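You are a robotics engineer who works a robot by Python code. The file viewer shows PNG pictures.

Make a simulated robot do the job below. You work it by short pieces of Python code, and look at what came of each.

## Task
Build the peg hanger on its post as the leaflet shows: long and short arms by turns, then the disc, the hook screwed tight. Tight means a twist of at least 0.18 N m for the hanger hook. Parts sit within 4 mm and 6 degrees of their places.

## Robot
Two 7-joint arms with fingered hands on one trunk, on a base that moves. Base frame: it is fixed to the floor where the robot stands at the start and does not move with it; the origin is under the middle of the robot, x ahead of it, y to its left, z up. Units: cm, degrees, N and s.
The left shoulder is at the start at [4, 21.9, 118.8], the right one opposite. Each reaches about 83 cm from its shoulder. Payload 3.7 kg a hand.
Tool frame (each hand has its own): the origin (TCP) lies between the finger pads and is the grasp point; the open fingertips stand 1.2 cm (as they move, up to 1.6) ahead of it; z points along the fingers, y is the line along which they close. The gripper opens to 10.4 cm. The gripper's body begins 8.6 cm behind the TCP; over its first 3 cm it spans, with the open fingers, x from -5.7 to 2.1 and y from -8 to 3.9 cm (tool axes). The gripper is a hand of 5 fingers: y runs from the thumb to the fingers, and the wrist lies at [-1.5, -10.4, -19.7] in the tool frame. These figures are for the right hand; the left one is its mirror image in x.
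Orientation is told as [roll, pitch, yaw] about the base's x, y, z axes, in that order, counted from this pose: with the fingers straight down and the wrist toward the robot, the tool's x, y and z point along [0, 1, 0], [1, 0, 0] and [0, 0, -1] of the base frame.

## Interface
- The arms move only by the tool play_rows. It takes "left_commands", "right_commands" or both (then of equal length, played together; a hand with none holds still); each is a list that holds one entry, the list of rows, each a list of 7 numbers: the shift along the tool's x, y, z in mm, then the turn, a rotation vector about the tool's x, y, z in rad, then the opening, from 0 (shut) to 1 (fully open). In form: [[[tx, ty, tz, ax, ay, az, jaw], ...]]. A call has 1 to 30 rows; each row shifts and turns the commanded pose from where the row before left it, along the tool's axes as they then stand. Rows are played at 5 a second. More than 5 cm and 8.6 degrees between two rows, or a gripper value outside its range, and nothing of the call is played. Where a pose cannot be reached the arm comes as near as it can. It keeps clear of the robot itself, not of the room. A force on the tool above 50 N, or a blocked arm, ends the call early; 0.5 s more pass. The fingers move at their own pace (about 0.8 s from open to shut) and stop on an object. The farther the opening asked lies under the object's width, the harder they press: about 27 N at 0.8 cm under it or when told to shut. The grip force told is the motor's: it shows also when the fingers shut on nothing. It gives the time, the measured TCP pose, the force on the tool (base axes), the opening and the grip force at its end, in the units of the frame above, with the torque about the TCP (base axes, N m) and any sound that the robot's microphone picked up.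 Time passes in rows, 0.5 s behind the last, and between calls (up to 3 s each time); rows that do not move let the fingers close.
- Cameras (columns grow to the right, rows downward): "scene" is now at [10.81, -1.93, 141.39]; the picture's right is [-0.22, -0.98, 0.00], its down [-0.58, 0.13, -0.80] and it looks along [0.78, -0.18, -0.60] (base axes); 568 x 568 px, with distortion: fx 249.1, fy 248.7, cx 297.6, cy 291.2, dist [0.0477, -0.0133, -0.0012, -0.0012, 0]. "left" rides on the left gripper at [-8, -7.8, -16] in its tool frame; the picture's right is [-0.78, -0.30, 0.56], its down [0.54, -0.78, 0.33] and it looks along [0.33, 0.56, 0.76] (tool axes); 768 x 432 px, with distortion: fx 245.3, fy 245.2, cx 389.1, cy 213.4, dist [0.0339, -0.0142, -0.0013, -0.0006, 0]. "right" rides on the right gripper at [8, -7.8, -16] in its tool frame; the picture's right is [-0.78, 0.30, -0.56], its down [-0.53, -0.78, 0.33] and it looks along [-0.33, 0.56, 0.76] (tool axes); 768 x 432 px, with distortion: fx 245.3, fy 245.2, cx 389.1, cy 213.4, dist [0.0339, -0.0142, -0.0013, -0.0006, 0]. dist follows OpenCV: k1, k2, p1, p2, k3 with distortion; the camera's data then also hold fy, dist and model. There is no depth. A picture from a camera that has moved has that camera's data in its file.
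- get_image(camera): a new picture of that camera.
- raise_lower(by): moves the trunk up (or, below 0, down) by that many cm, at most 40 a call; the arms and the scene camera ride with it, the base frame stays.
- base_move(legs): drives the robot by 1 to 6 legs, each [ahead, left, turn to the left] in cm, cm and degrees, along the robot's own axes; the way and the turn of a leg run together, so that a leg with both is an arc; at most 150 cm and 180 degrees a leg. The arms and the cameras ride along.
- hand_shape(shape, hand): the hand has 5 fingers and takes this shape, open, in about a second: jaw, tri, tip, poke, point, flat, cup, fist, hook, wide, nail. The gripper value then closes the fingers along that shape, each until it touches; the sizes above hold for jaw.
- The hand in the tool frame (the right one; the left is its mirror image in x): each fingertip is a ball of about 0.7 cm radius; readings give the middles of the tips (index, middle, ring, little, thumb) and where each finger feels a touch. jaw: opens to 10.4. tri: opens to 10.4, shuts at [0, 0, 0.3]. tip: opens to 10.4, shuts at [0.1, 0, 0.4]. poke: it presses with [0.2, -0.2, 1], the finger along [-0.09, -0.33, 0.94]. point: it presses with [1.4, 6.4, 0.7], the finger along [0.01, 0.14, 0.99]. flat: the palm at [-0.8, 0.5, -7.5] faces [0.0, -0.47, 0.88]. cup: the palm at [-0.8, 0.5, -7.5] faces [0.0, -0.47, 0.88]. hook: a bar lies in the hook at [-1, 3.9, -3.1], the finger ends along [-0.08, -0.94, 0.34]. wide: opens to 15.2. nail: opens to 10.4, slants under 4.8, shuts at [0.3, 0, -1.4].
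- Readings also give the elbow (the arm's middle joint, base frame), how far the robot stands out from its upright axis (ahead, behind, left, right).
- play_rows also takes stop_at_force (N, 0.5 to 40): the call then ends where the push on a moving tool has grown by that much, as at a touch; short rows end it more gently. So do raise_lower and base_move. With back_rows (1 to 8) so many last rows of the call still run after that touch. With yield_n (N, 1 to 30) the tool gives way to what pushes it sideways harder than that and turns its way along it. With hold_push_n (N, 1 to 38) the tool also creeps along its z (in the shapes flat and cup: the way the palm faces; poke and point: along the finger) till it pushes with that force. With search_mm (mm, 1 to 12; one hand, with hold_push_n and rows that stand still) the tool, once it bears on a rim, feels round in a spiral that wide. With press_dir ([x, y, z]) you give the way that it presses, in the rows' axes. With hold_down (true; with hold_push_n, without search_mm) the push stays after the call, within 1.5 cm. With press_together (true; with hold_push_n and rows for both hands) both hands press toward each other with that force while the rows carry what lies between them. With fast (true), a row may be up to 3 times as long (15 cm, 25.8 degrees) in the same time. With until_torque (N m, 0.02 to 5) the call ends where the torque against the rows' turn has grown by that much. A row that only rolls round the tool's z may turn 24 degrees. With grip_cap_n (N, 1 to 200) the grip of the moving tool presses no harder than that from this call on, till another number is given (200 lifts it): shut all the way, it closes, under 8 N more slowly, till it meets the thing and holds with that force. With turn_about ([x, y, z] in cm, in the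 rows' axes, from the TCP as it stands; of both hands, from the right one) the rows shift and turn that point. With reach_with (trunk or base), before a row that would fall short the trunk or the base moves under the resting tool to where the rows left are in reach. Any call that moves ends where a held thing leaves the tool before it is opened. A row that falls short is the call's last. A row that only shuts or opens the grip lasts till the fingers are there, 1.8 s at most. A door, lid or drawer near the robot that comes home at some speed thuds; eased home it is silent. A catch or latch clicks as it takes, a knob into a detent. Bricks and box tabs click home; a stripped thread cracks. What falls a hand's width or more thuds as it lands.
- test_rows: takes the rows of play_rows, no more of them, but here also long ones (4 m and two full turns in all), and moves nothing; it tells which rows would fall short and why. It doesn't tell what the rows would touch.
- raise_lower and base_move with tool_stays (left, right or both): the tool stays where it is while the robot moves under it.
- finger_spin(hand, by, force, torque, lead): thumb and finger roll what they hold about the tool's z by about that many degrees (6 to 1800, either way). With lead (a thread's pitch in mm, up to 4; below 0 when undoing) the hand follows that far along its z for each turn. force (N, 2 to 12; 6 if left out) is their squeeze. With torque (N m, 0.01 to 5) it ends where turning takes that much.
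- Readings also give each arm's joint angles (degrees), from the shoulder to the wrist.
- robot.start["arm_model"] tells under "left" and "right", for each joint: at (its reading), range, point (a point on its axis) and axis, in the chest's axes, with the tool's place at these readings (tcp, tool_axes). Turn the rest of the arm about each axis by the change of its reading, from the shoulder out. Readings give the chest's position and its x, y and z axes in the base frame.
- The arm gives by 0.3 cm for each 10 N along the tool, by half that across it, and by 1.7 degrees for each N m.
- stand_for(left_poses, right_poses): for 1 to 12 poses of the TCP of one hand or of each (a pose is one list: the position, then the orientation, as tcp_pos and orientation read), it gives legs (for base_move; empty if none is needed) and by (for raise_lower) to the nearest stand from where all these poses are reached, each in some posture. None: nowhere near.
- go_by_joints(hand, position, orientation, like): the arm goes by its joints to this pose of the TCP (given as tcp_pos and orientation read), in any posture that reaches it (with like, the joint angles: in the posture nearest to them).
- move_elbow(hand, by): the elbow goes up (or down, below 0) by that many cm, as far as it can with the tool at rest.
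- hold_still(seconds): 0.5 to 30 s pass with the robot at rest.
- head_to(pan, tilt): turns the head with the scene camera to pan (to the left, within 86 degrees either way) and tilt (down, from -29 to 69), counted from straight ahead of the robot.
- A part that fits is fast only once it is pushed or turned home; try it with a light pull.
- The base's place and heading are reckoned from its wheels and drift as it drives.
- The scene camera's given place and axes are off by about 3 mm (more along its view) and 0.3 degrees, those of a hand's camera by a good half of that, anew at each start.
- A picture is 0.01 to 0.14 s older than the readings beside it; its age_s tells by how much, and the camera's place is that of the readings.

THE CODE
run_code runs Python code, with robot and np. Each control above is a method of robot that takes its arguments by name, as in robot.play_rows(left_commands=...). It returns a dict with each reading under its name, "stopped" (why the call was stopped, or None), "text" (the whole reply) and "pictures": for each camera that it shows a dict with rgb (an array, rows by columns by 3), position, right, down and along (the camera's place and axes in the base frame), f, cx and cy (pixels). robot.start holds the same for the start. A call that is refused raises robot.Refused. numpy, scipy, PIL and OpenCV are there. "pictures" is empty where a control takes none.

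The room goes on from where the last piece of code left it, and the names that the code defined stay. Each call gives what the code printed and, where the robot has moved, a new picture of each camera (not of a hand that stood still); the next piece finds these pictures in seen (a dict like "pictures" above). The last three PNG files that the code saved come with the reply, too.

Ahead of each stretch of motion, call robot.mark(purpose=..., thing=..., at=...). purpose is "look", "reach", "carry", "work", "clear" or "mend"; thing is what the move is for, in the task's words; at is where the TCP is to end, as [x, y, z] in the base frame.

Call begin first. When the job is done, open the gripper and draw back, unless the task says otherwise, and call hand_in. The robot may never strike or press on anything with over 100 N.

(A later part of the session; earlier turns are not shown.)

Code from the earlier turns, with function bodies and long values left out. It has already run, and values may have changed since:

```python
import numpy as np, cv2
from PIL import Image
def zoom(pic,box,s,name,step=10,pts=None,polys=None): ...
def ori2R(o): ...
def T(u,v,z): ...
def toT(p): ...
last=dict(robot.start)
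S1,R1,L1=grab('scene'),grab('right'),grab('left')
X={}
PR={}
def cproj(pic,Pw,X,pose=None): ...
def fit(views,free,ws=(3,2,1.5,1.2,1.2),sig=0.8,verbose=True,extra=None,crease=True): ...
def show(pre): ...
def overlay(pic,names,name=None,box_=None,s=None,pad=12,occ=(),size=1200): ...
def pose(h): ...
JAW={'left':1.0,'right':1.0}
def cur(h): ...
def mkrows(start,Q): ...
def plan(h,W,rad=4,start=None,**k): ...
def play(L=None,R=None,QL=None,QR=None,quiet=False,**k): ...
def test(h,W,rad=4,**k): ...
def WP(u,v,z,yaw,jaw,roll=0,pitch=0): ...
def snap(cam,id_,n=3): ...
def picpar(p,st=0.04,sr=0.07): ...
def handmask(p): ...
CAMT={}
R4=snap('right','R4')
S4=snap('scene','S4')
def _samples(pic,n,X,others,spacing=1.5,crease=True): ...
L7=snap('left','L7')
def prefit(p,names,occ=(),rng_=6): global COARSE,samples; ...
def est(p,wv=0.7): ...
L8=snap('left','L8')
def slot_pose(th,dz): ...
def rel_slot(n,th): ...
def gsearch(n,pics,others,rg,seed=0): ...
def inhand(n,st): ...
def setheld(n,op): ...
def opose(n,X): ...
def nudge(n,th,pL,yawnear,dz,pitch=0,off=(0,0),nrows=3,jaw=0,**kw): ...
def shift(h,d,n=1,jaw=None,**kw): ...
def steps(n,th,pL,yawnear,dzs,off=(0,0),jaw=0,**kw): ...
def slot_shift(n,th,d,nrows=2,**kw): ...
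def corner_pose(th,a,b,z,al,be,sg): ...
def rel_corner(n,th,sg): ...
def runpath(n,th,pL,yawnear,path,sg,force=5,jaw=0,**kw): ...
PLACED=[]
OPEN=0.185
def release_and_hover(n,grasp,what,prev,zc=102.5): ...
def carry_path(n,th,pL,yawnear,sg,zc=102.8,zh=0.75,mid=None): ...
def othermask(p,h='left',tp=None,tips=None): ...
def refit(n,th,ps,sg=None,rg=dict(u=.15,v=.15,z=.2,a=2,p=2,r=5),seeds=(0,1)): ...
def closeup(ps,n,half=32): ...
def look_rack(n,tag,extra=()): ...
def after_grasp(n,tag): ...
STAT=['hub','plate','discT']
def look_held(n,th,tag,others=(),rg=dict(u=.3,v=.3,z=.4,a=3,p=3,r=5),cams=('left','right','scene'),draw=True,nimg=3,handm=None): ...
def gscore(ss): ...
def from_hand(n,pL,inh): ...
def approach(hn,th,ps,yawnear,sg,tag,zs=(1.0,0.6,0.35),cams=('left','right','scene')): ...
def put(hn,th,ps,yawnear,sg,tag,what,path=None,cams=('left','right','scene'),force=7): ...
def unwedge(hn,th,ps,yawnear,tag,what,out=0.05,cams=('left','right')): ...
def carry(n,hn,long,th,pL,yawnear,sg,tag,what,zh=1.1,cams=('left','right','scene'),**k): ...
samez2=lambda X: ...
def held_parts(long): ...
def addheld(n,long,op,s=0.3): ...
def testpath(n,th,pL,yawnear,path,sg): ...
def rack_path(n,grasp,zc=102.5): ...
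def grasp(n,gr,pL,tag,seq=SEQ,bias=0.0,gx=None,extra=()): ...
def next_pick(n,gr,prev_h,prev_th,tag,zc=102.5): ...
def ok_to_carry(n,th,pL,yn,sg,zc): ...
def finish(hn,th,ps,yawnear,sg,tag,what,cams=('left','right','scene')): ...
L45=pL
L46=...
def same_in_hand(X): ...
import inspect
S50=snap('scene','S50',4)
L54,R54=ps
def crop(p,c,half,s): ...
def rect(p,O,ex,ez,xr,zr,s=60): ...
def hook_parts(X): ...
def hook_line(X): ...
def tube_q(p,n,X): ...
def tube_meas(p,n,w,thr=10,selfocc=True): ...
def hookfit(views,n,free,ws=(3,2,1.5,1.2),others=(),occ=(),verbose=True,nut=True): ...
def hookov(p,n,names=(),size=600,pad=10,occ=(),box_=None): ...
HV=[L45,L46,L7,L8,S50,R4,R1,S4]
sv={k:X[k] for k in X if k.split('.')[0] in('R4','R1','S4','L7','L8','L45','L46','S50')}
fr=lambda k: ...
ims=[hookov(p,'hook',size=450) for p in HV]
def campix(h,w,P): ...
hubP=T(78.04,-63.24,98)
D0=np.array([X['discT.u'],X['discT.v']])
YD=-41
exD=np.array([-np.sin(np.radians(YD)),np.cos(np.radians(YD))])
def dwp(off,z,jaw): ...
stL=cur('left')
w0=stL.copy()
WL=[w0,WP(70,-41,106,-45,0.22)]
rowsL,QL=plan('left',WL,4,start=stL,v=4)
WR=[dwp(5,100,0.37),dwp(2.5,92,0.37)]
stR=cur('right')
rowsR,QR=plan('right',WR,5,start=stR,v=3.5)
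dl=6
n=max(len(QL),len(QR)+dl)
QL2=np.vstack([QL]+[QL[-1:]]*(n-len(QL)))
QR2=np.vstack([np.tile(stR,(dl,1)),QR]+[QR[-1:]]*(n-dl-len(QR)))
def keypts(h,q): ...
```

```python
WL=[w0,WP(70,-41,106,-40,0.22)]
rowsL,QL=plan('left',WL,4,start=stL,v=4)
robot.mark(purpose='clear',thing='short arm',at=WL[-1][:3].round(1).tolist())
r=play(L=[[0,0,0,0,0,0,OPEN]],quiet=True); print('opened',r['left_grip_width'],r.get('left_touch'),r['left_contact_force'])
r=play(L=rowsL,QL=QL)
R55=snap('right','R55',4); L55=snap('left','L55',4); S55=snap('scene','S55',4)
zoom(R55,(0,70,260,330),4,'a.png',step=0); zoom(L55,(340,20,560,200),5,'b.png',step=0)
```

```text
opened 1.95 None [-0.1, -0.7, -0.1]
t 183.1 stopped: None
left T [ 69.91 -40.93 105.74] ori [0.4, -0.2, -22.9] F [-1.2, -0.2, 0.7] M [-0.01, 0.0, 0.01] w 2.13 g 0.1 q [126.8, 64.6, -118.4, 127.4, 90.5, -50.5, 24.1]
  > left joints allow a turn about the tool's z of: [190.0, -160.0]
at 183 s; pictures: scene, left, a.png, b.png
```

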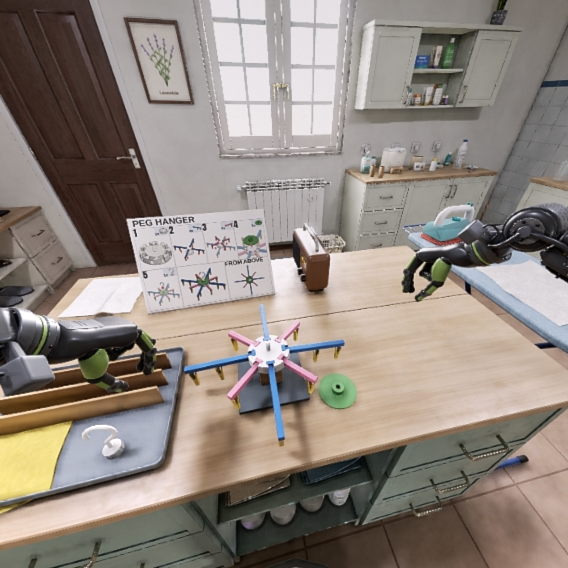

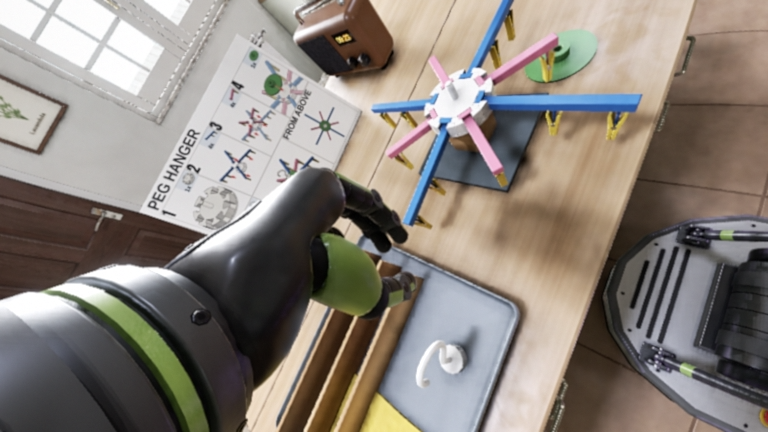

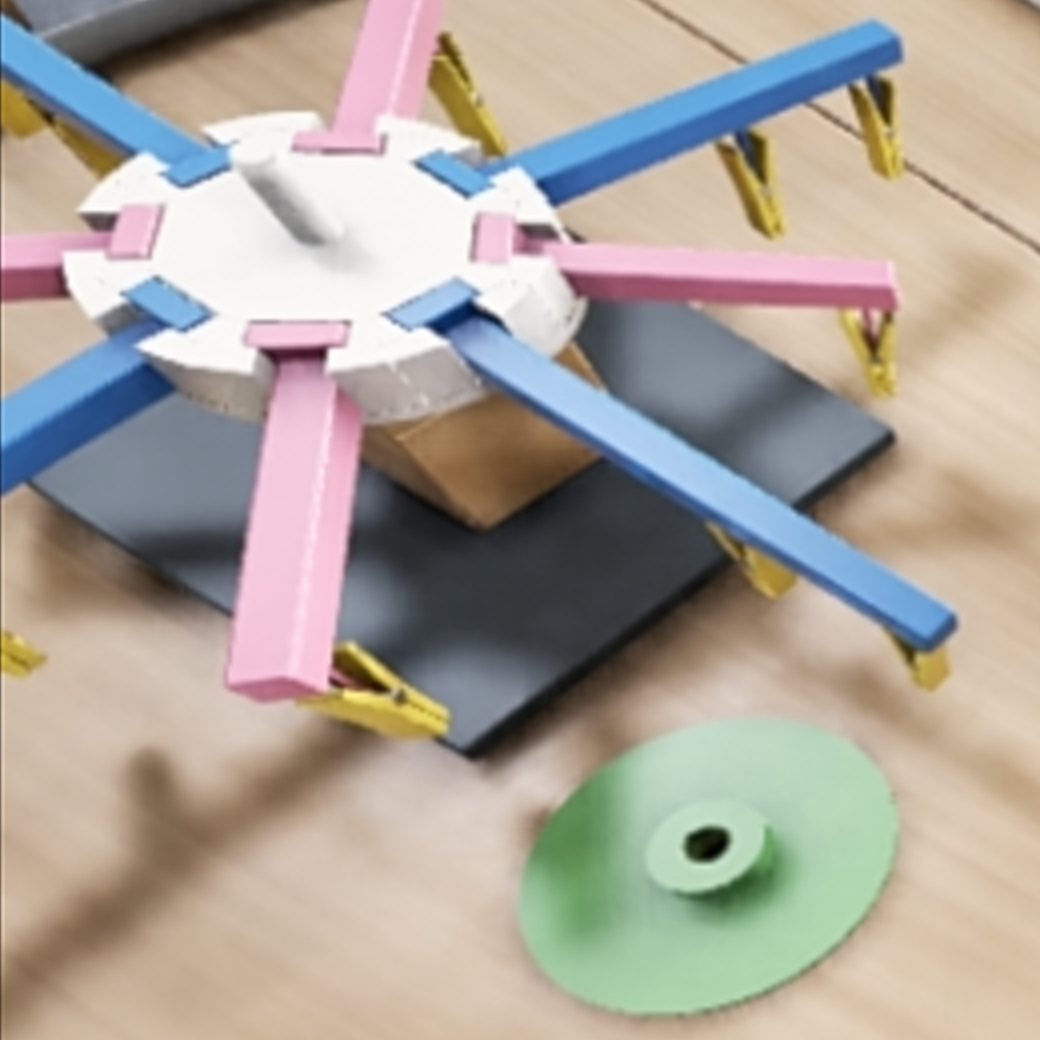

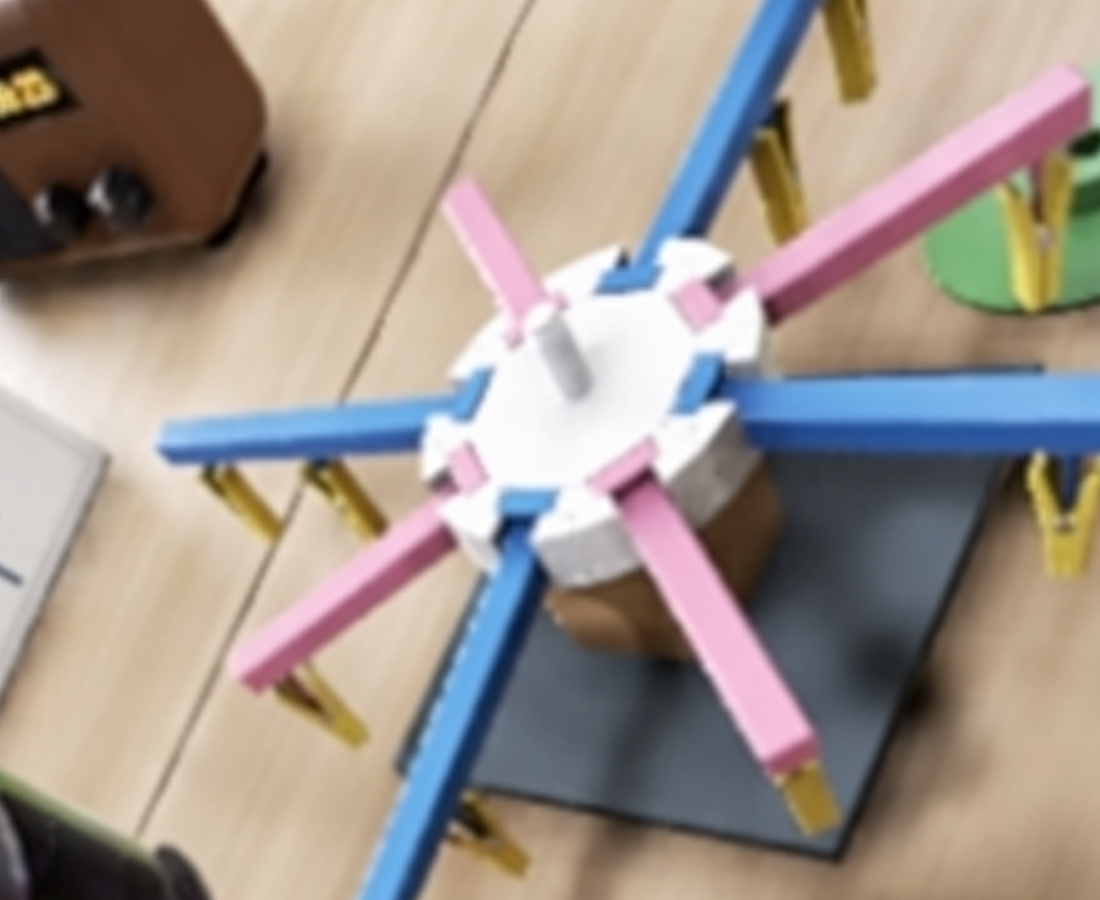

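```python
print(PLACED)
for p in (R55,L55,S55): picpar(p,0.1,0.12)
handmask(L55); 
for p in (R55,L55,S55): print(prefit(p,STAT,PLACED,4),end=' ')
TH={'h1':0,'h2':90,'h3':-90,'h4':180,'h5':45,'h6':135,'h7b':-45,'h8':-135}
for n,th in TH.items():
    X[n+'.a']=th; setheld(n,slot_pose(th,-1.74)); X[n+'.p']=2; X[n+'.r']=0
    for k,s in (('u',.05),('v',.05),('z',.1),('a',2),('p',2),('r',1.5)): PR[f'{n}.{k}']=(X[f'{n}.{k}'],s)
for n in PLACED: gsearch(n,[R55,L55,S55],['hub']+PLACED,dict(a=3,p=2.5))
ids=['R55','L55','S55']
fit([(p,STAT+PLACED) for p in (R55,L55,S55)],lambda k:k.split('.')[0] in ids+PLACED,ws=(1.5,1.2,1.2))
for n,th in TH.items(): rel_slot(n,th)
for i in ids: show(i)
overlay(R55,['hub','discT']+PLACED,'a.png',box_=(0,70,260,330),s=5); overlay(L55,['hub']+PLACED,'b.png',box_=(400,50,520,150),s=10)
```

```text
['h1', 'h2', 'h3', 'h4', 'h5', 'h6', 'h7b', 'h8']
[1.5 0. ] [0. 0.] [0.  0.5] right R55 2173 mad 0.17 | left L55 2101 mad 0.16 | scene S55 1283 mad 0.16 | 
h1: head bottom radial -0.093 side -0.015 above -1.721; yaw -0.35 pitch 2.90 roll 0.48
h2: head bottom radial -0.060 side -0.023 above -1.767; yaw 0.26 pitch 2.53 roll 0.49
h3: head bottom radial -0.095 side -0.023 above -1.732; yaw 0.02 pitch 3.15 roll -2.08
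h4: head bottom radial -0.082 side -0.048 above -1.698; yaw -0.12 pitch 2.90 roll 0.12
h5: head bottom radial -0.063 side -0.017 above -1.713; yaw -0.05 pitch 2.98 roll -0.28
h6: head bottom radial -0.060 side -0.031 above -1.723; yaw -0.06 pitch 2.83 roll -0.23
h7b: head bottom radial -0.101 side 0.013 above -1.722; yaw 0.27 pitch 3.08 roll -0.11
h8: head bottom radial -0.070 side 0.008 above -1.696; yaw -0.03 pitch 2.76 roll 0.50
R55.tx=-0.02(0.04) R55.rx=-0.06(0.06) R55.ty=-0.03(0.04) R55.ry=0.13(0.05) R55.tz=0.16(0.04) R55.rz=0.02(0.04)
L55.tx=-0.02(0.04) L55.rx=-0.01(0.05) L55.ty=0.09(0.04) L55.ry=0.09(0.06) L55.tz=0.15(0.04) L55.rz=-0.01(0.05)
S55.tx=-0.02(0.07) S55.rx=0.00(0.06) S55.ty=0.04(0.07) S55.ry=0.04(0.07) S55.tz=0.14(0.06) S55.rz=-0.00(0.05)
at 183 s; pictures: a.png, b.png
```

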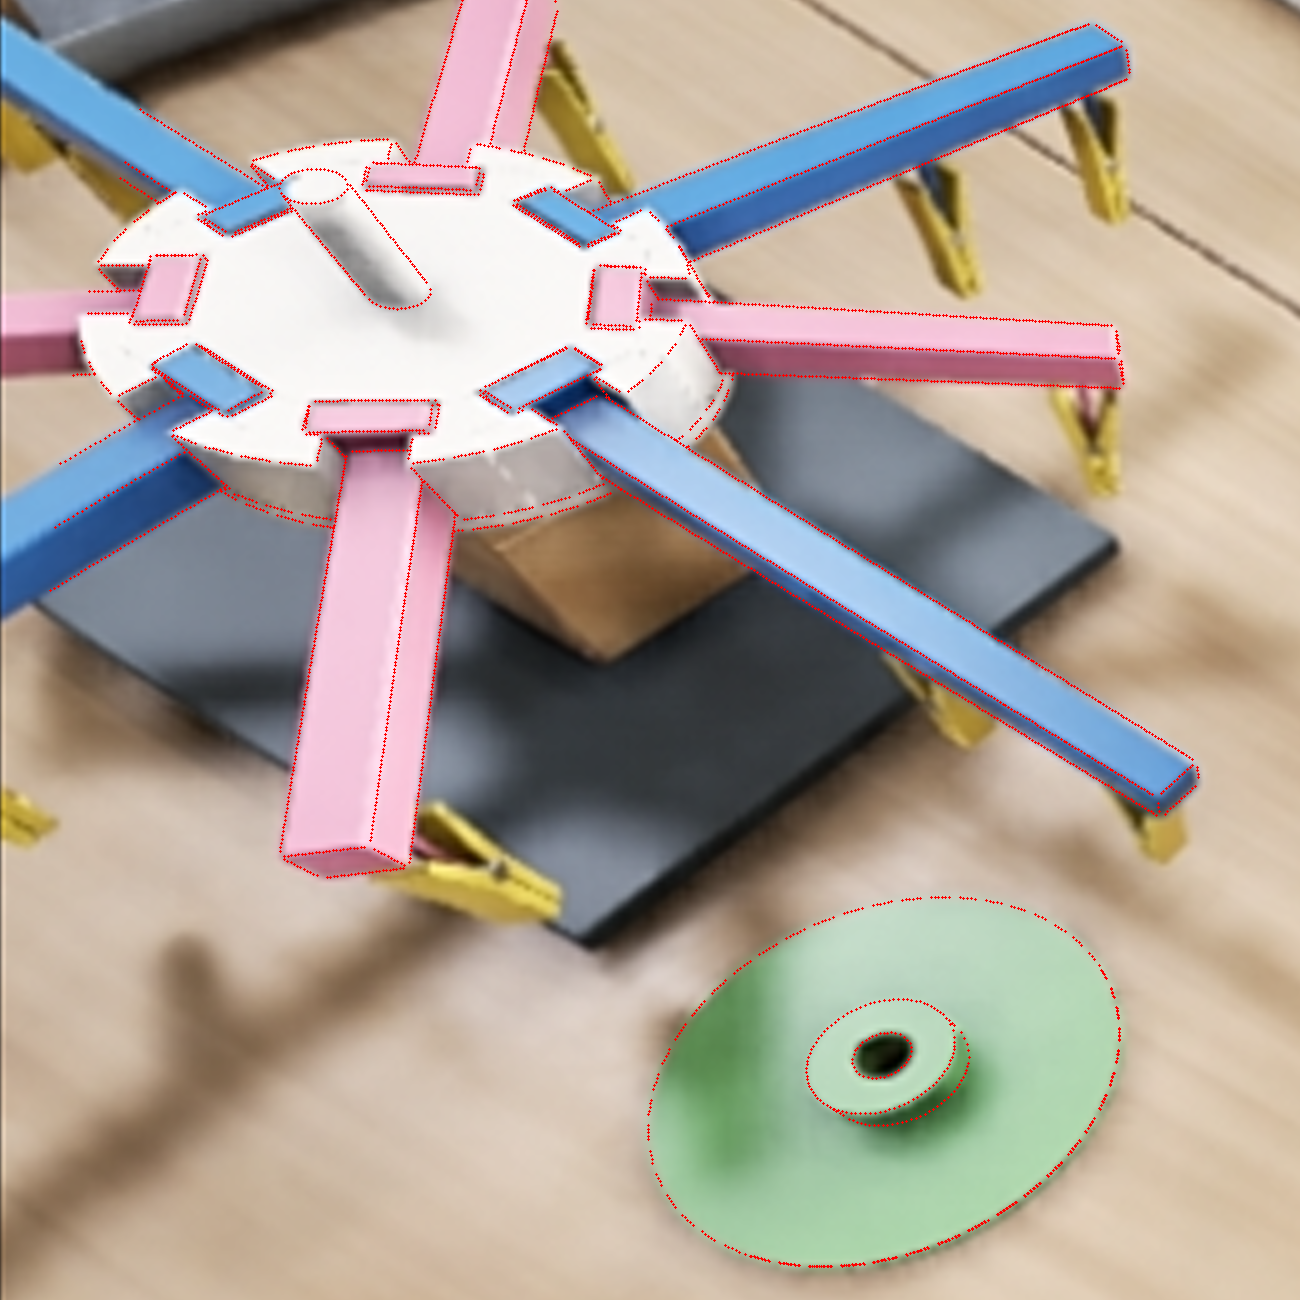

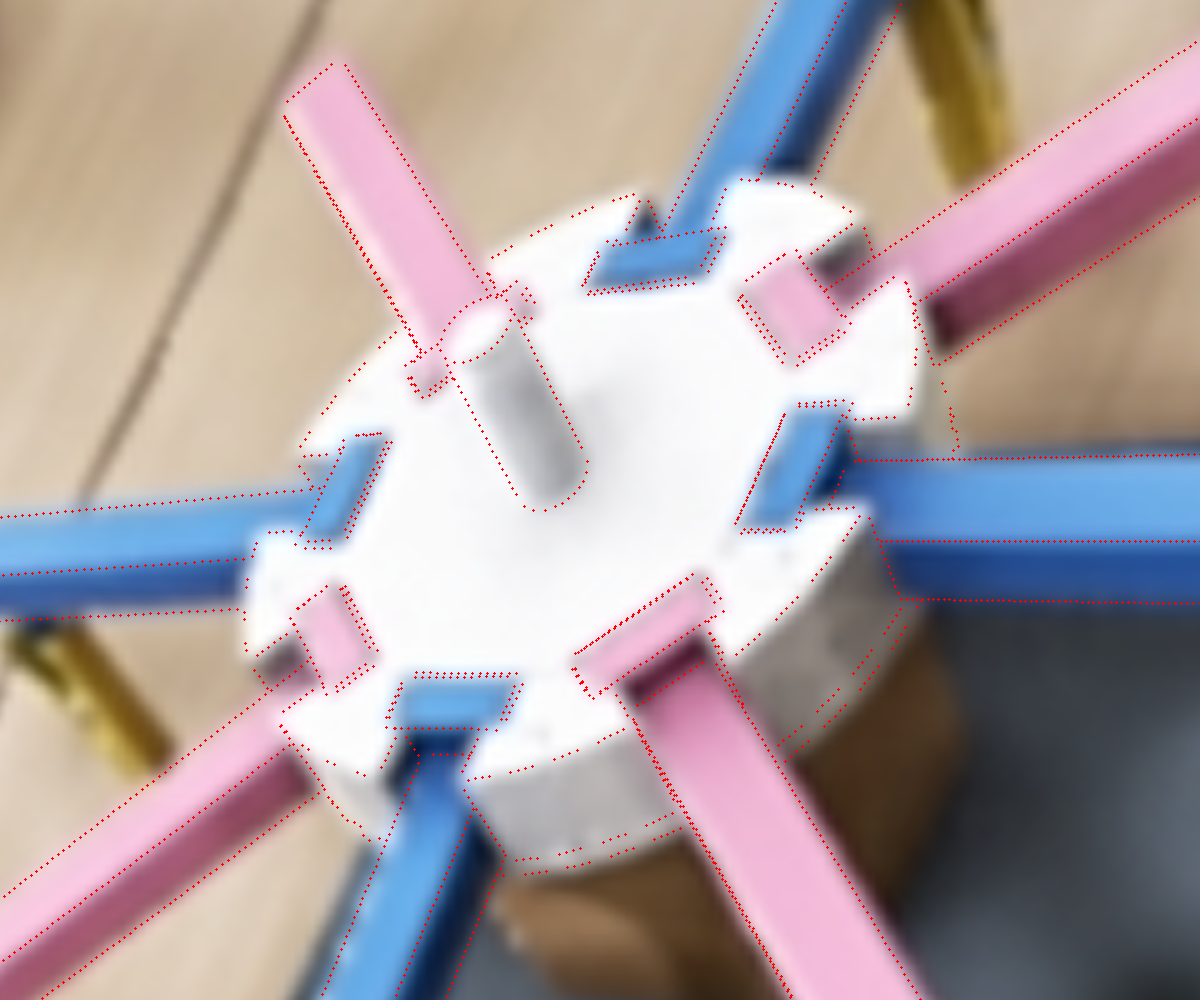

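```python
ims=[]
for p in (L54,R55):
    c=cproj(p,opose('discT',X)[0]+[0,0,0.6],X)[0]; ims.append(crop(p,c,54,8))
Image.fromarray(np.hstack(ims)).save('a.png')
ims=[]
for p in (L54,R55):
    c=cproj(p,opose('discT',X)[0]+[0,0,0.6],X)[0].astype(int); ims.append(overlay(p,['discT'],box_=(c[0]-24,c[1]-24,c[0]+24,c[1]+24),s=18,occ=PLACED))
Image.fromarray(np.hstack(ims)).save('b.png')
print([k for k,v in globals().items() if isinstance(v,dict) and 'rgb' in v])
```

```text
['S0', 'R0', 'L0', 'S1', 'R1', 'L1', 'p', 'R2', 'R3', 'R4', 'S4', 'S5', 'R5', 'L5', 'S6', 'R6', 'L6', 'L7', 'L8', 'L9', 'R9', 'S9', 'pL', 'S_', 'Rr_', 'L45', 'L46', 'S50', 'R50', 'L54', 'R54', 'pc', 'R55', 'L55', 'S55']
at 183 s; pictures: a.png, b.png
```

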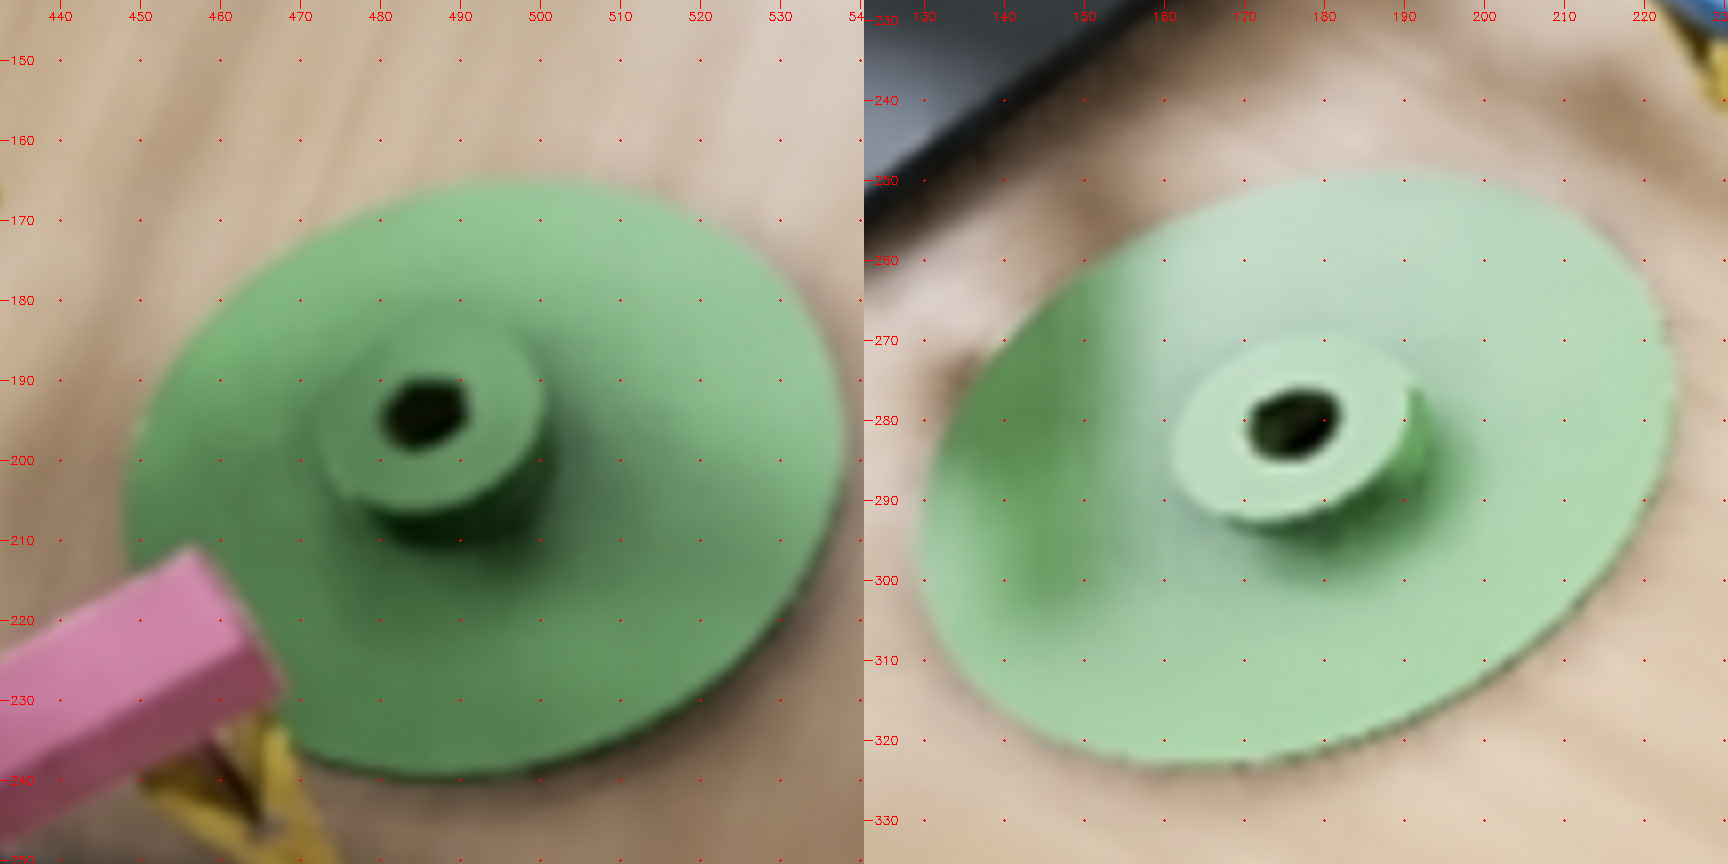

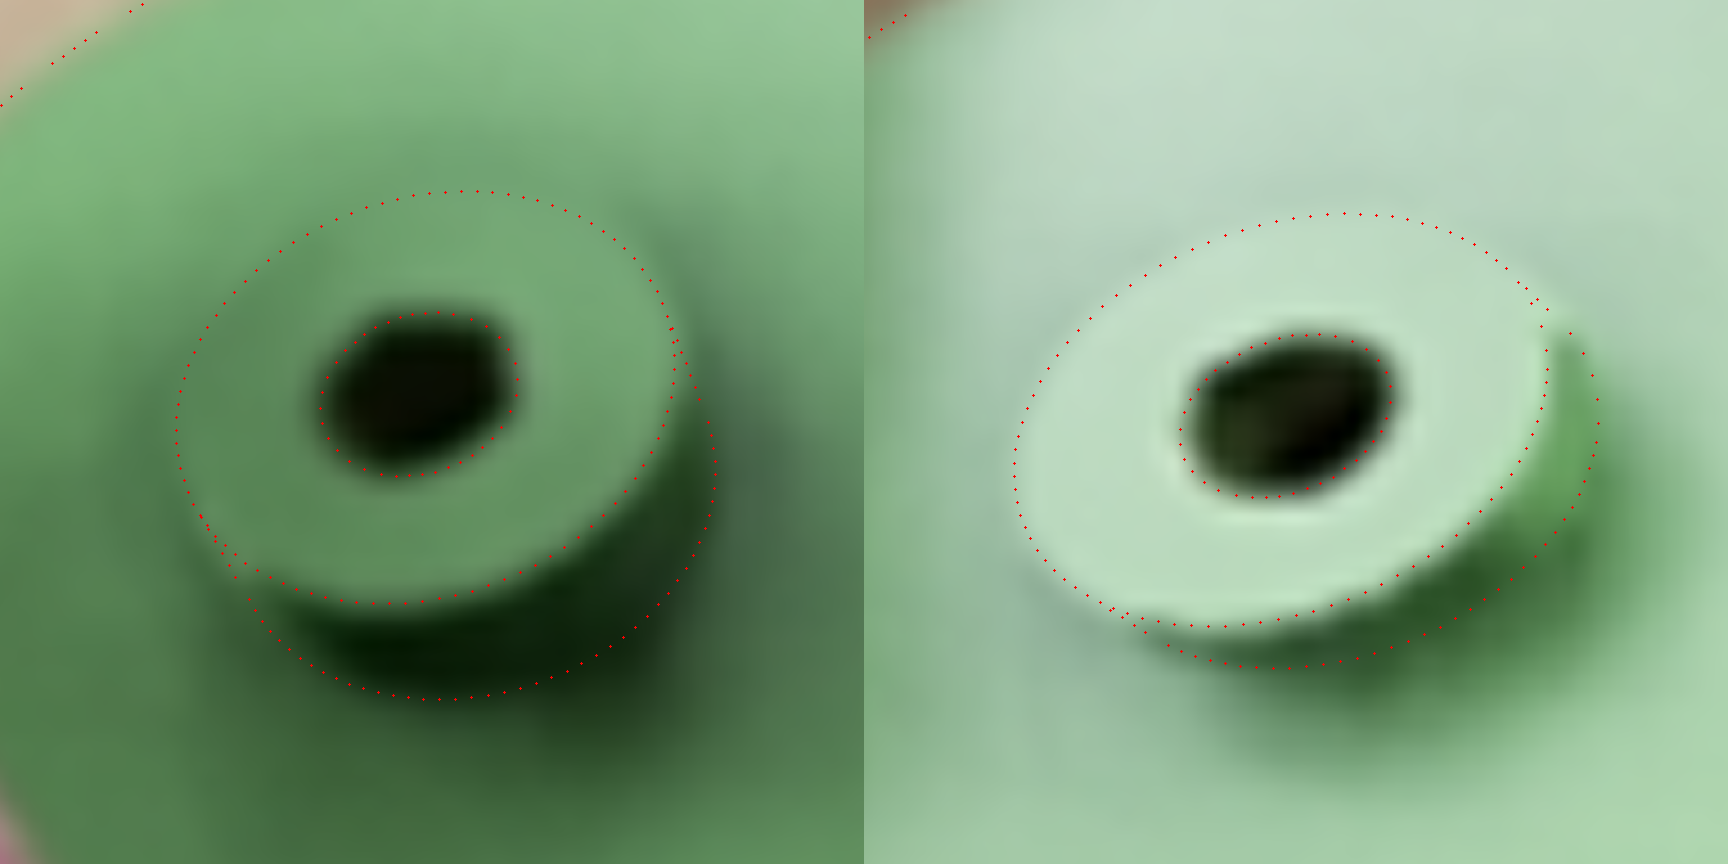

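```python
robot.mark(purpose='reach',thing='disc',at=dwp(0,87.5,0)[:3].round(1).tolist())
stR=est(R55); WR=[dwp(5,100,0.37),dwp(2.2,91,0.37)]
rowsR,QR=plan('right',WR,5,start=stR,v=3.5); r=play(R=rowsR,QR=QR)
R56=snap('right','R56',3); picpar(R56,0.1,0.12); L56=snap('left','L56',3); picpar(L56,0.1,0.12); S56=snap('scene','S56',3); picpar(S56,0.1,0.12)
print(last['right_fingertips'])
Image.fromarray(R56['rgb']).resize((1536,864),Image.BICUBIC).save('a.png'); zoom(S56,(260,300,420,440),7,'b.png',step=0)
```

```text
t 186.7 stopped: None
right T [ 69.3  -80.    90.99] ori [0.0, -0.1, -23.3] F [-0.1, 0.0, 0.4] M [0.0, -0.04, -0.02] w 3.68 g 0.1 q [79.5, 47.6, -97.0, 130.0, -136.1, 104.2, -57.8]
  > right joints allow a turn about the tool's z of: [260.0, -90.0]
[[0.88, 2.63, 0.39], [-0.97, 2.6, 0.41], [-2.54, -0.61, -5.43], [-3.57, -0.81, -6.28], [0.04, -2.69, 0.25]]
at 187 s; pictures: scene, right, a.png, b.png
```

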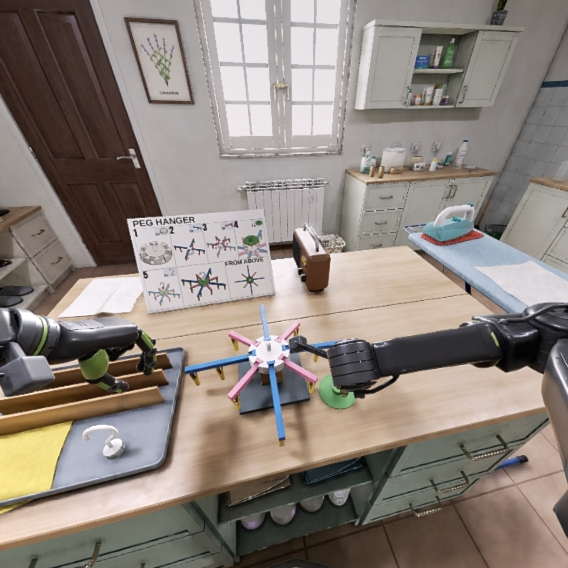

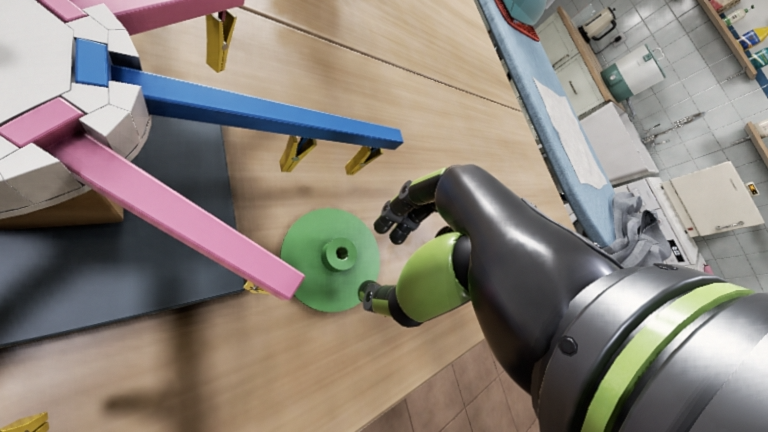

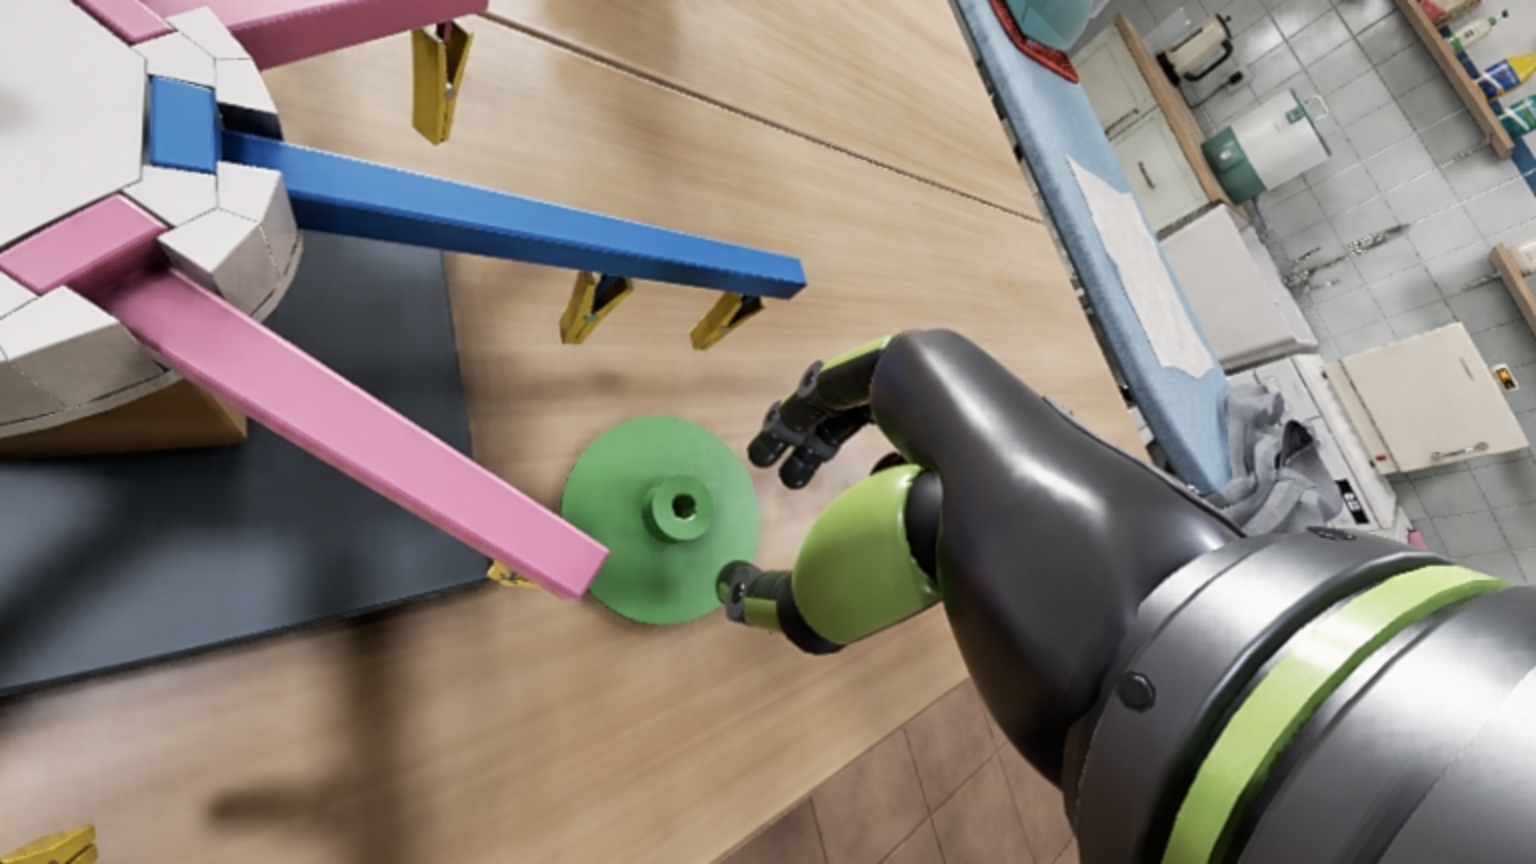

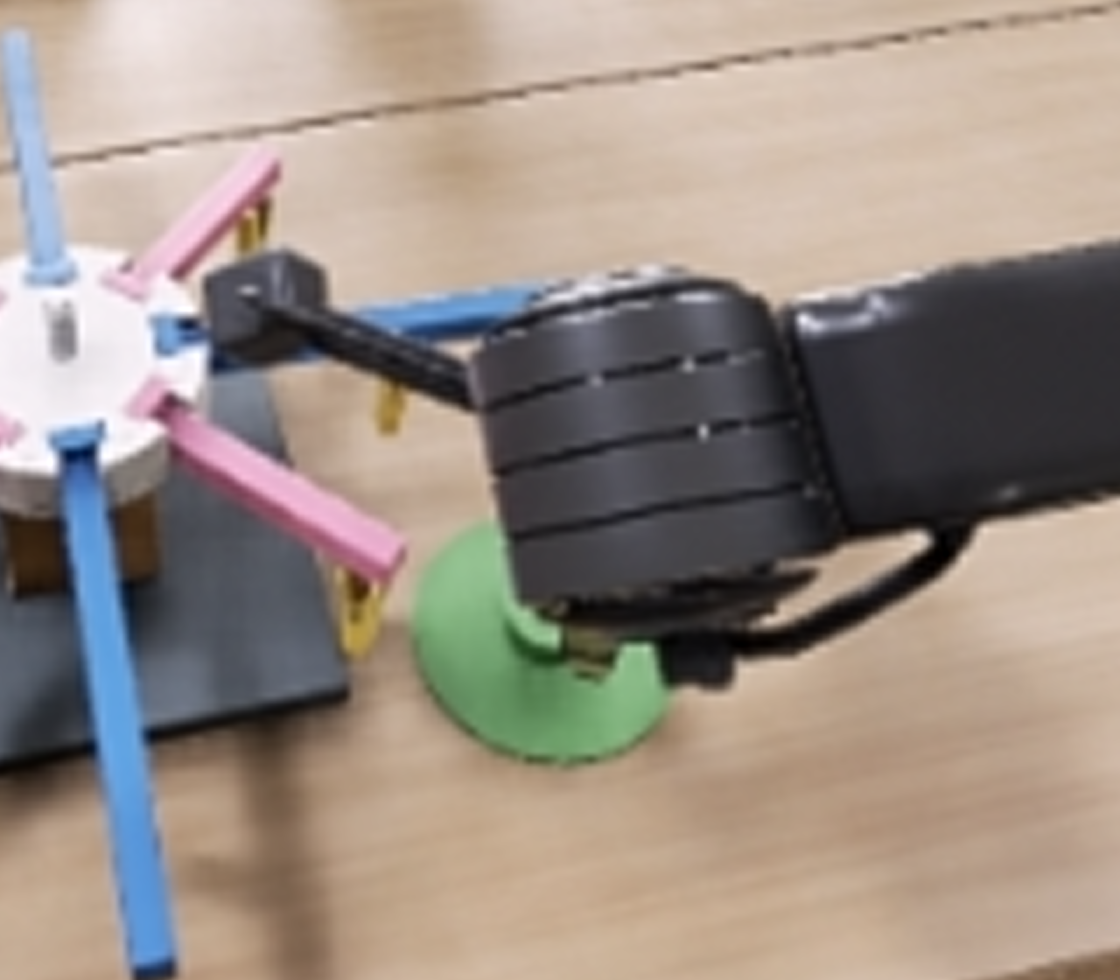

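```python
handmask(R56); print(prefit(R56,['discT','plate','h3','h8','h7b','hub'],PLACED,5))
fit([(R56,['discT','plate','h3','h8','h7b','hub'],PLACED)],lambda k:k.startswith('R56.'),ws=(1.5,1.2)); show('R56')
st=est(R56,0.9); print(toT(st[:3]).round(2),st[3:].round(2)); print('disc in hand',inhand('discT',st)[0].round(2))
overlay(R56,['discT','plate','h3','h8','h7b','hub'],'a.png',box_=(0,0,470,350),s=3,occ=PLACED)
# disc alone
sv=dict(X); fit([(R56,['discT'],PLACED)],lambda k:k in('discT.u','discT.v'),ws=(1.5,1.2)); show('discT'); print(inhand('discT',st)[0].round(2))
def handballs(h,q,tips):
    R=ori2R(q[3:6]); B=[]
    for i in (0,1,4):
        s=1 if i<4 else -1
        for k in np.linspace(0,1,8): B.append((tips[i]+k*np.array([0,s*2.4,-4.2]),0.8+(0.2 if i<4 else 0.9)*k))
        for k in np.linspace(0,1,6): B.append((tips[i]+np.array([0,s*2.4,-4.2])+k*np.array([0,-s*1.5,-4.5]),1.0+0.5*k if i<4 else 1.8))
    return np.array([q[:3]+R@b for b,_ in B]),np.array([r for _,r in B])
def armpts():
    P=[]
    for n in PLACED:
        t,R=opose(n,X); L_=X['LL' if n in('h1','h2','h3','h4') else 'LS']
        for x in np.arange(1,L_,0.25): P.append(t+R@[x,0,-0.55])
        for x in ([L_-0.8,L_-5.0] if L_>10 else [L_-0.8]):
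            for z in np.arange(1.2,4.6,0.3): P.append(t+R@[x,0,-z])
    return np.array(P)
AP=armpts()
for off,z in ((2.2,91),(1,89.3),(0,88.5),(0,87.5)):
    B,r_=handballs('right',dwp(off,z,0),np.array(last['right_fingertips'])); D=np.linalg.norm(B[:,None]-AP[None],axis=2)-r_[:,None]-0.7; print(off,z,D[:28].min().round(2),D[28:].min().round(2))
```

```text
[3.  0.5]
right R56 2402 mad 0.32 | 
R56.tx=0.01(0.01) R56.rx=-0.01(0.03) R56.ty=0.06(0.01) R56.ry=0.15(0.02) R56.tz=0.05(0.01) R56.rz=0.07(0.02)
[ 69.48 -79.96  91.08] [-1.000e-02 -2.000e-02 -2.331e+01  3.700e-01]
disc in hand [ 2.2  -0.05  4.61]
right R56 195 mad 0.16 | 
discT.u=70.93(0.01) discT.v=-78.22(0.01) discT.z=86.47(0.06) discT.a=-0.00(0.01) discT.p=0.04(0.09) discT.r=0.09(0.08)
[ 2.27 -0.04  4.61]
2.2 91 2.43 3.4
1 89.3 1.63 2.3
0 88.5 0.77 1.41
0 87.5 0.75 1.53
at 187 s; pictures: a.png
```

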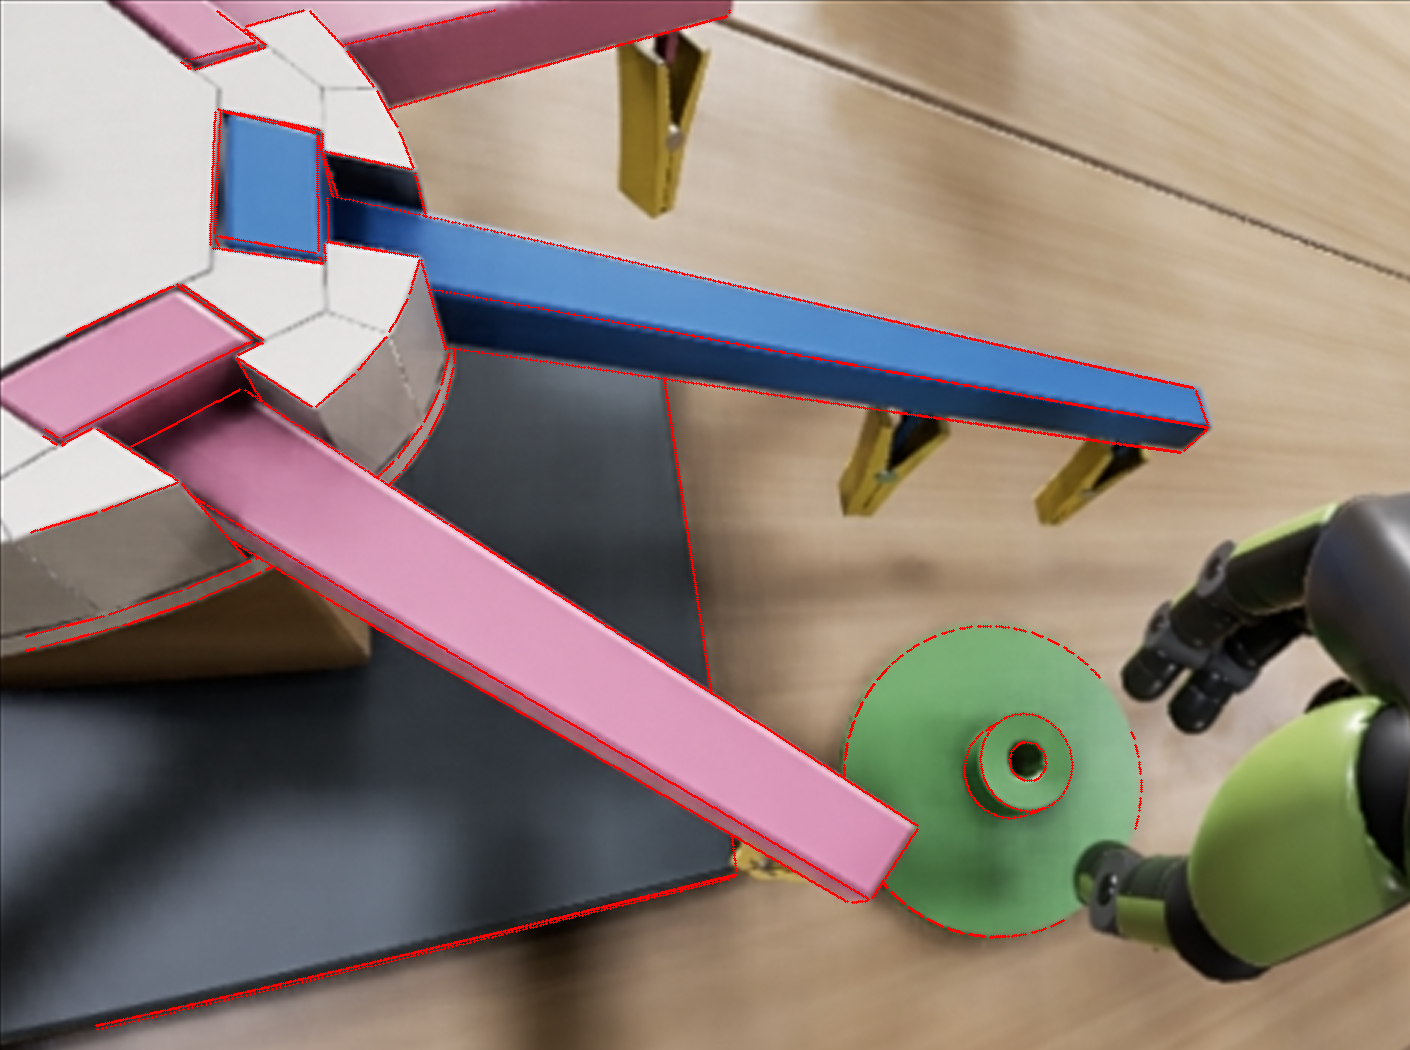

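```python
D0=np.array([X['discT.u'],X['discT.v']]); YD=-42.5; exD=np.array([-np.sin(np.radians(YD)),np.cos(np.radians(YD))]); eyD=np.array([exD[1],-exD[0]])
D0=D0-eyD*0.05
Q=np.array([dwp(o,z,0.37) for o,z in ((1.9,90.6),(1.1,89.8),(0.4,89.1),(0.08,88.6),(0,88.25),(0,88.02),(0,87.88),(0,87.77),(0,87.67),(0,87.58),(0,87.5))])
r=play(R=mkrows(st,Q),QR=Q,stop_at_force=3)
print(r['text'][:600])
R57=snap('right','R57',3); picpar(R57,0.1,0.12); handmask(R57); print(prefit(R57,['plate','h3','h8','hub','discT'],PLACED,5))
fit([(R57,['discT','plate','h3','h8'],PLACED+['hub'])],lambda k:k.startswith('R57.'),ws=(1.5,1.2)); show('R57')
st=est(R57,0.9); print(toT(st[:3]).round(2),st[3:].round(2)); print('disc in hand',inhand('discT',st)[0].round(2))
overlay(R57,['discT'],'a.png',box_=(290,150,490,350),s=6,occ=PLACED)
```

```text
t 190.2 stopped: stopped in row 11 (right hand): the force on the tool changed by as much as was asked; the commanded pose now lies on the row's line, as far along as the tool got
right T [ 70.71 -78.19  87.56] ori [-0.2, 0.0, -25.2] F [-0.6, 0.3, -0.1] M [0.03, -0.01, 0.01] w 3.91 g 0.0 q [80.3, 41.7, -103.2, 123.6, -136.6, 100.9, -52.7]
  > right joints allow a turn about the tool's z of: [260.0, -90.0]
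  > stopped in row 11 (right hand): the force on the tool changed by as much as was asked; the commanded pose now lies on the row's line, as far along as the tool got
clock: 190.2
left_tcp_pos: [79.03, -18.06, 105.75]
left_orientation: [0.3, -0.3, -22.8]
left_contact_force: [0.9, -0.4, -0.2]
left_ft_torque: [0.0, -0.03, -0.02]
left_grip_width: 2.13
left_grasp_force: 0.0
left_shape: tri
left_fingertips: [[-0.93, 1.81, 0.48], [0.86, 1.91, 0.38], [2.48, -0.75, -5.55], [3.58, -0.89, -6.16], [-0.09, -1.9, 0.34]]
left_joint angles: [127.2, 64.6, -118.0, 127.4, 91.2, -51.0, 23.9]
left_elbow: [46.11, 4.81, 127.16]
right_tcp_pos: [90.86, -53.47, 87.56]
right_orientation: [-0.2, 0.0, -25.2]
right_contact_force: [-0.6, 0.3, -0.1]
right_ft_torque: [0.03, -0.01, 0.01]
r

Python died in this piece (out of memory, or a crash in a library). The names are as they were before it; the robot is as its last call left it.
at 190 s; pictures: scene, right
```

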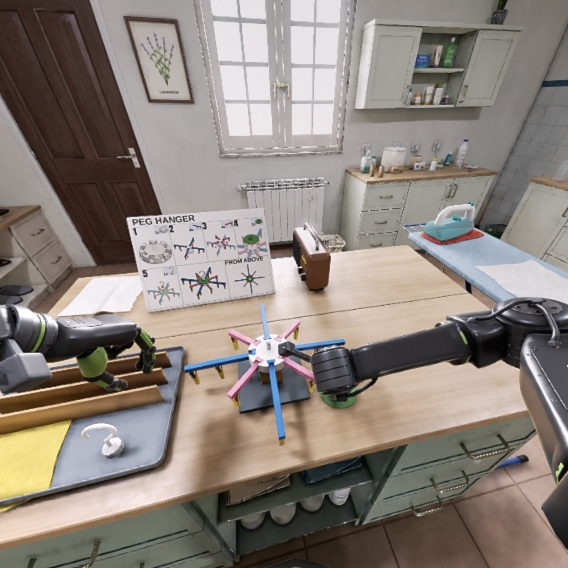

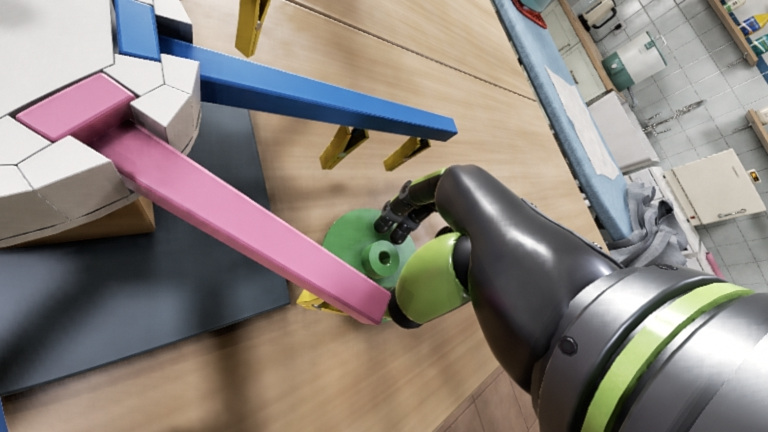

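```python
g=robot.get_image(camera='right'); print(list(g.keys())); print(g['text'][:300])
```

```text
['stopped', 'text', 'taken', 'pictures']
taken
at 190 s; pictures: none, as the robot has not moved
```

```python
src=inspect.getsource(globals()['__samples']).replace('def samples(','def __samples(').replace("L=np.linalg.norm(uv[i]-uv[j]); k=max(1,int(L/spacing))","L=min(np.linalg.norm(uv[i]-uv[j]),500) if good[i] and good[j] else (300 if (good[i] or good[j]) and np.linalg.norm(V[i]-V[j])>3 else 1); k=max(1,int(L/spacing))").replace("E=[]; off=0","E=[]; off=0; Vc=(Vw-cp[0])@cp[1]; good=(Vc[:,2]>2)&(Vc[:,0]**2+Vc[:,1]**2<3.5*Vc[:,2]**2)")
exec(src,globals())
last['right_tcp_pos']=[90.86,-53.47,87.56]; last['right_orientation']=[-0.2,0.0,-25.2]; JAW['right']=0.37
D0=np.array([X['discT.u'],X['discT.v']]); YD=-42.5; exD=np.array([-np.sin(np.radians(YD)),np.cos(np.radians(YD))]); eyD=np.array([exD[1],-exD[0]])
R57=snap('right','R57',3); picpar(R57,0.1,0.12); handmask(R57)
print([len(_samples(R57,m,X,['discT'])['I']) for m in ('discT','plate','h3','h8','hub')])
```

```text
[166, 369, 857, 1006, 1053]
at 190 s; pictures: none, as the robot has not moved
```

```python
print(prefit(R57,['plate','h3','discT'],['h8','hub'],5))
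fit([(R57,['discT','plate','h3','h8'],['hub'])],lambda k:k.startswith('R57.'),ws=(1.5,1.2)); show('R57')
st=est(R57,0.9); print(toT(st[:3]).round(2),st[3:].round(2)); print('disc in hand',inhand('discT',st)[0].round(2))
overlay(R57,['discT'],'a.png',box_=(290,150,490,350),s=6,occ=['h8'])
```

```text
[-1.  0.]
right R57 1526 mad 0.34 | 
R57.tx=0.00(0.01) R57.rx=0.03(0.04) R57.ty=-0.05(0.01) R57.ry=0.09(0.04) R57.tz=0.03(0.01) R57.rz=0.12(0.03)
[ 70.91 -78.26  87.57] [-2.000e-02  0.000e+00 -2.502e+01  3.700e-01]
disc in hand [ 0.05 -0.01  1.1 ]
at 190 s; pictures: a.png
```

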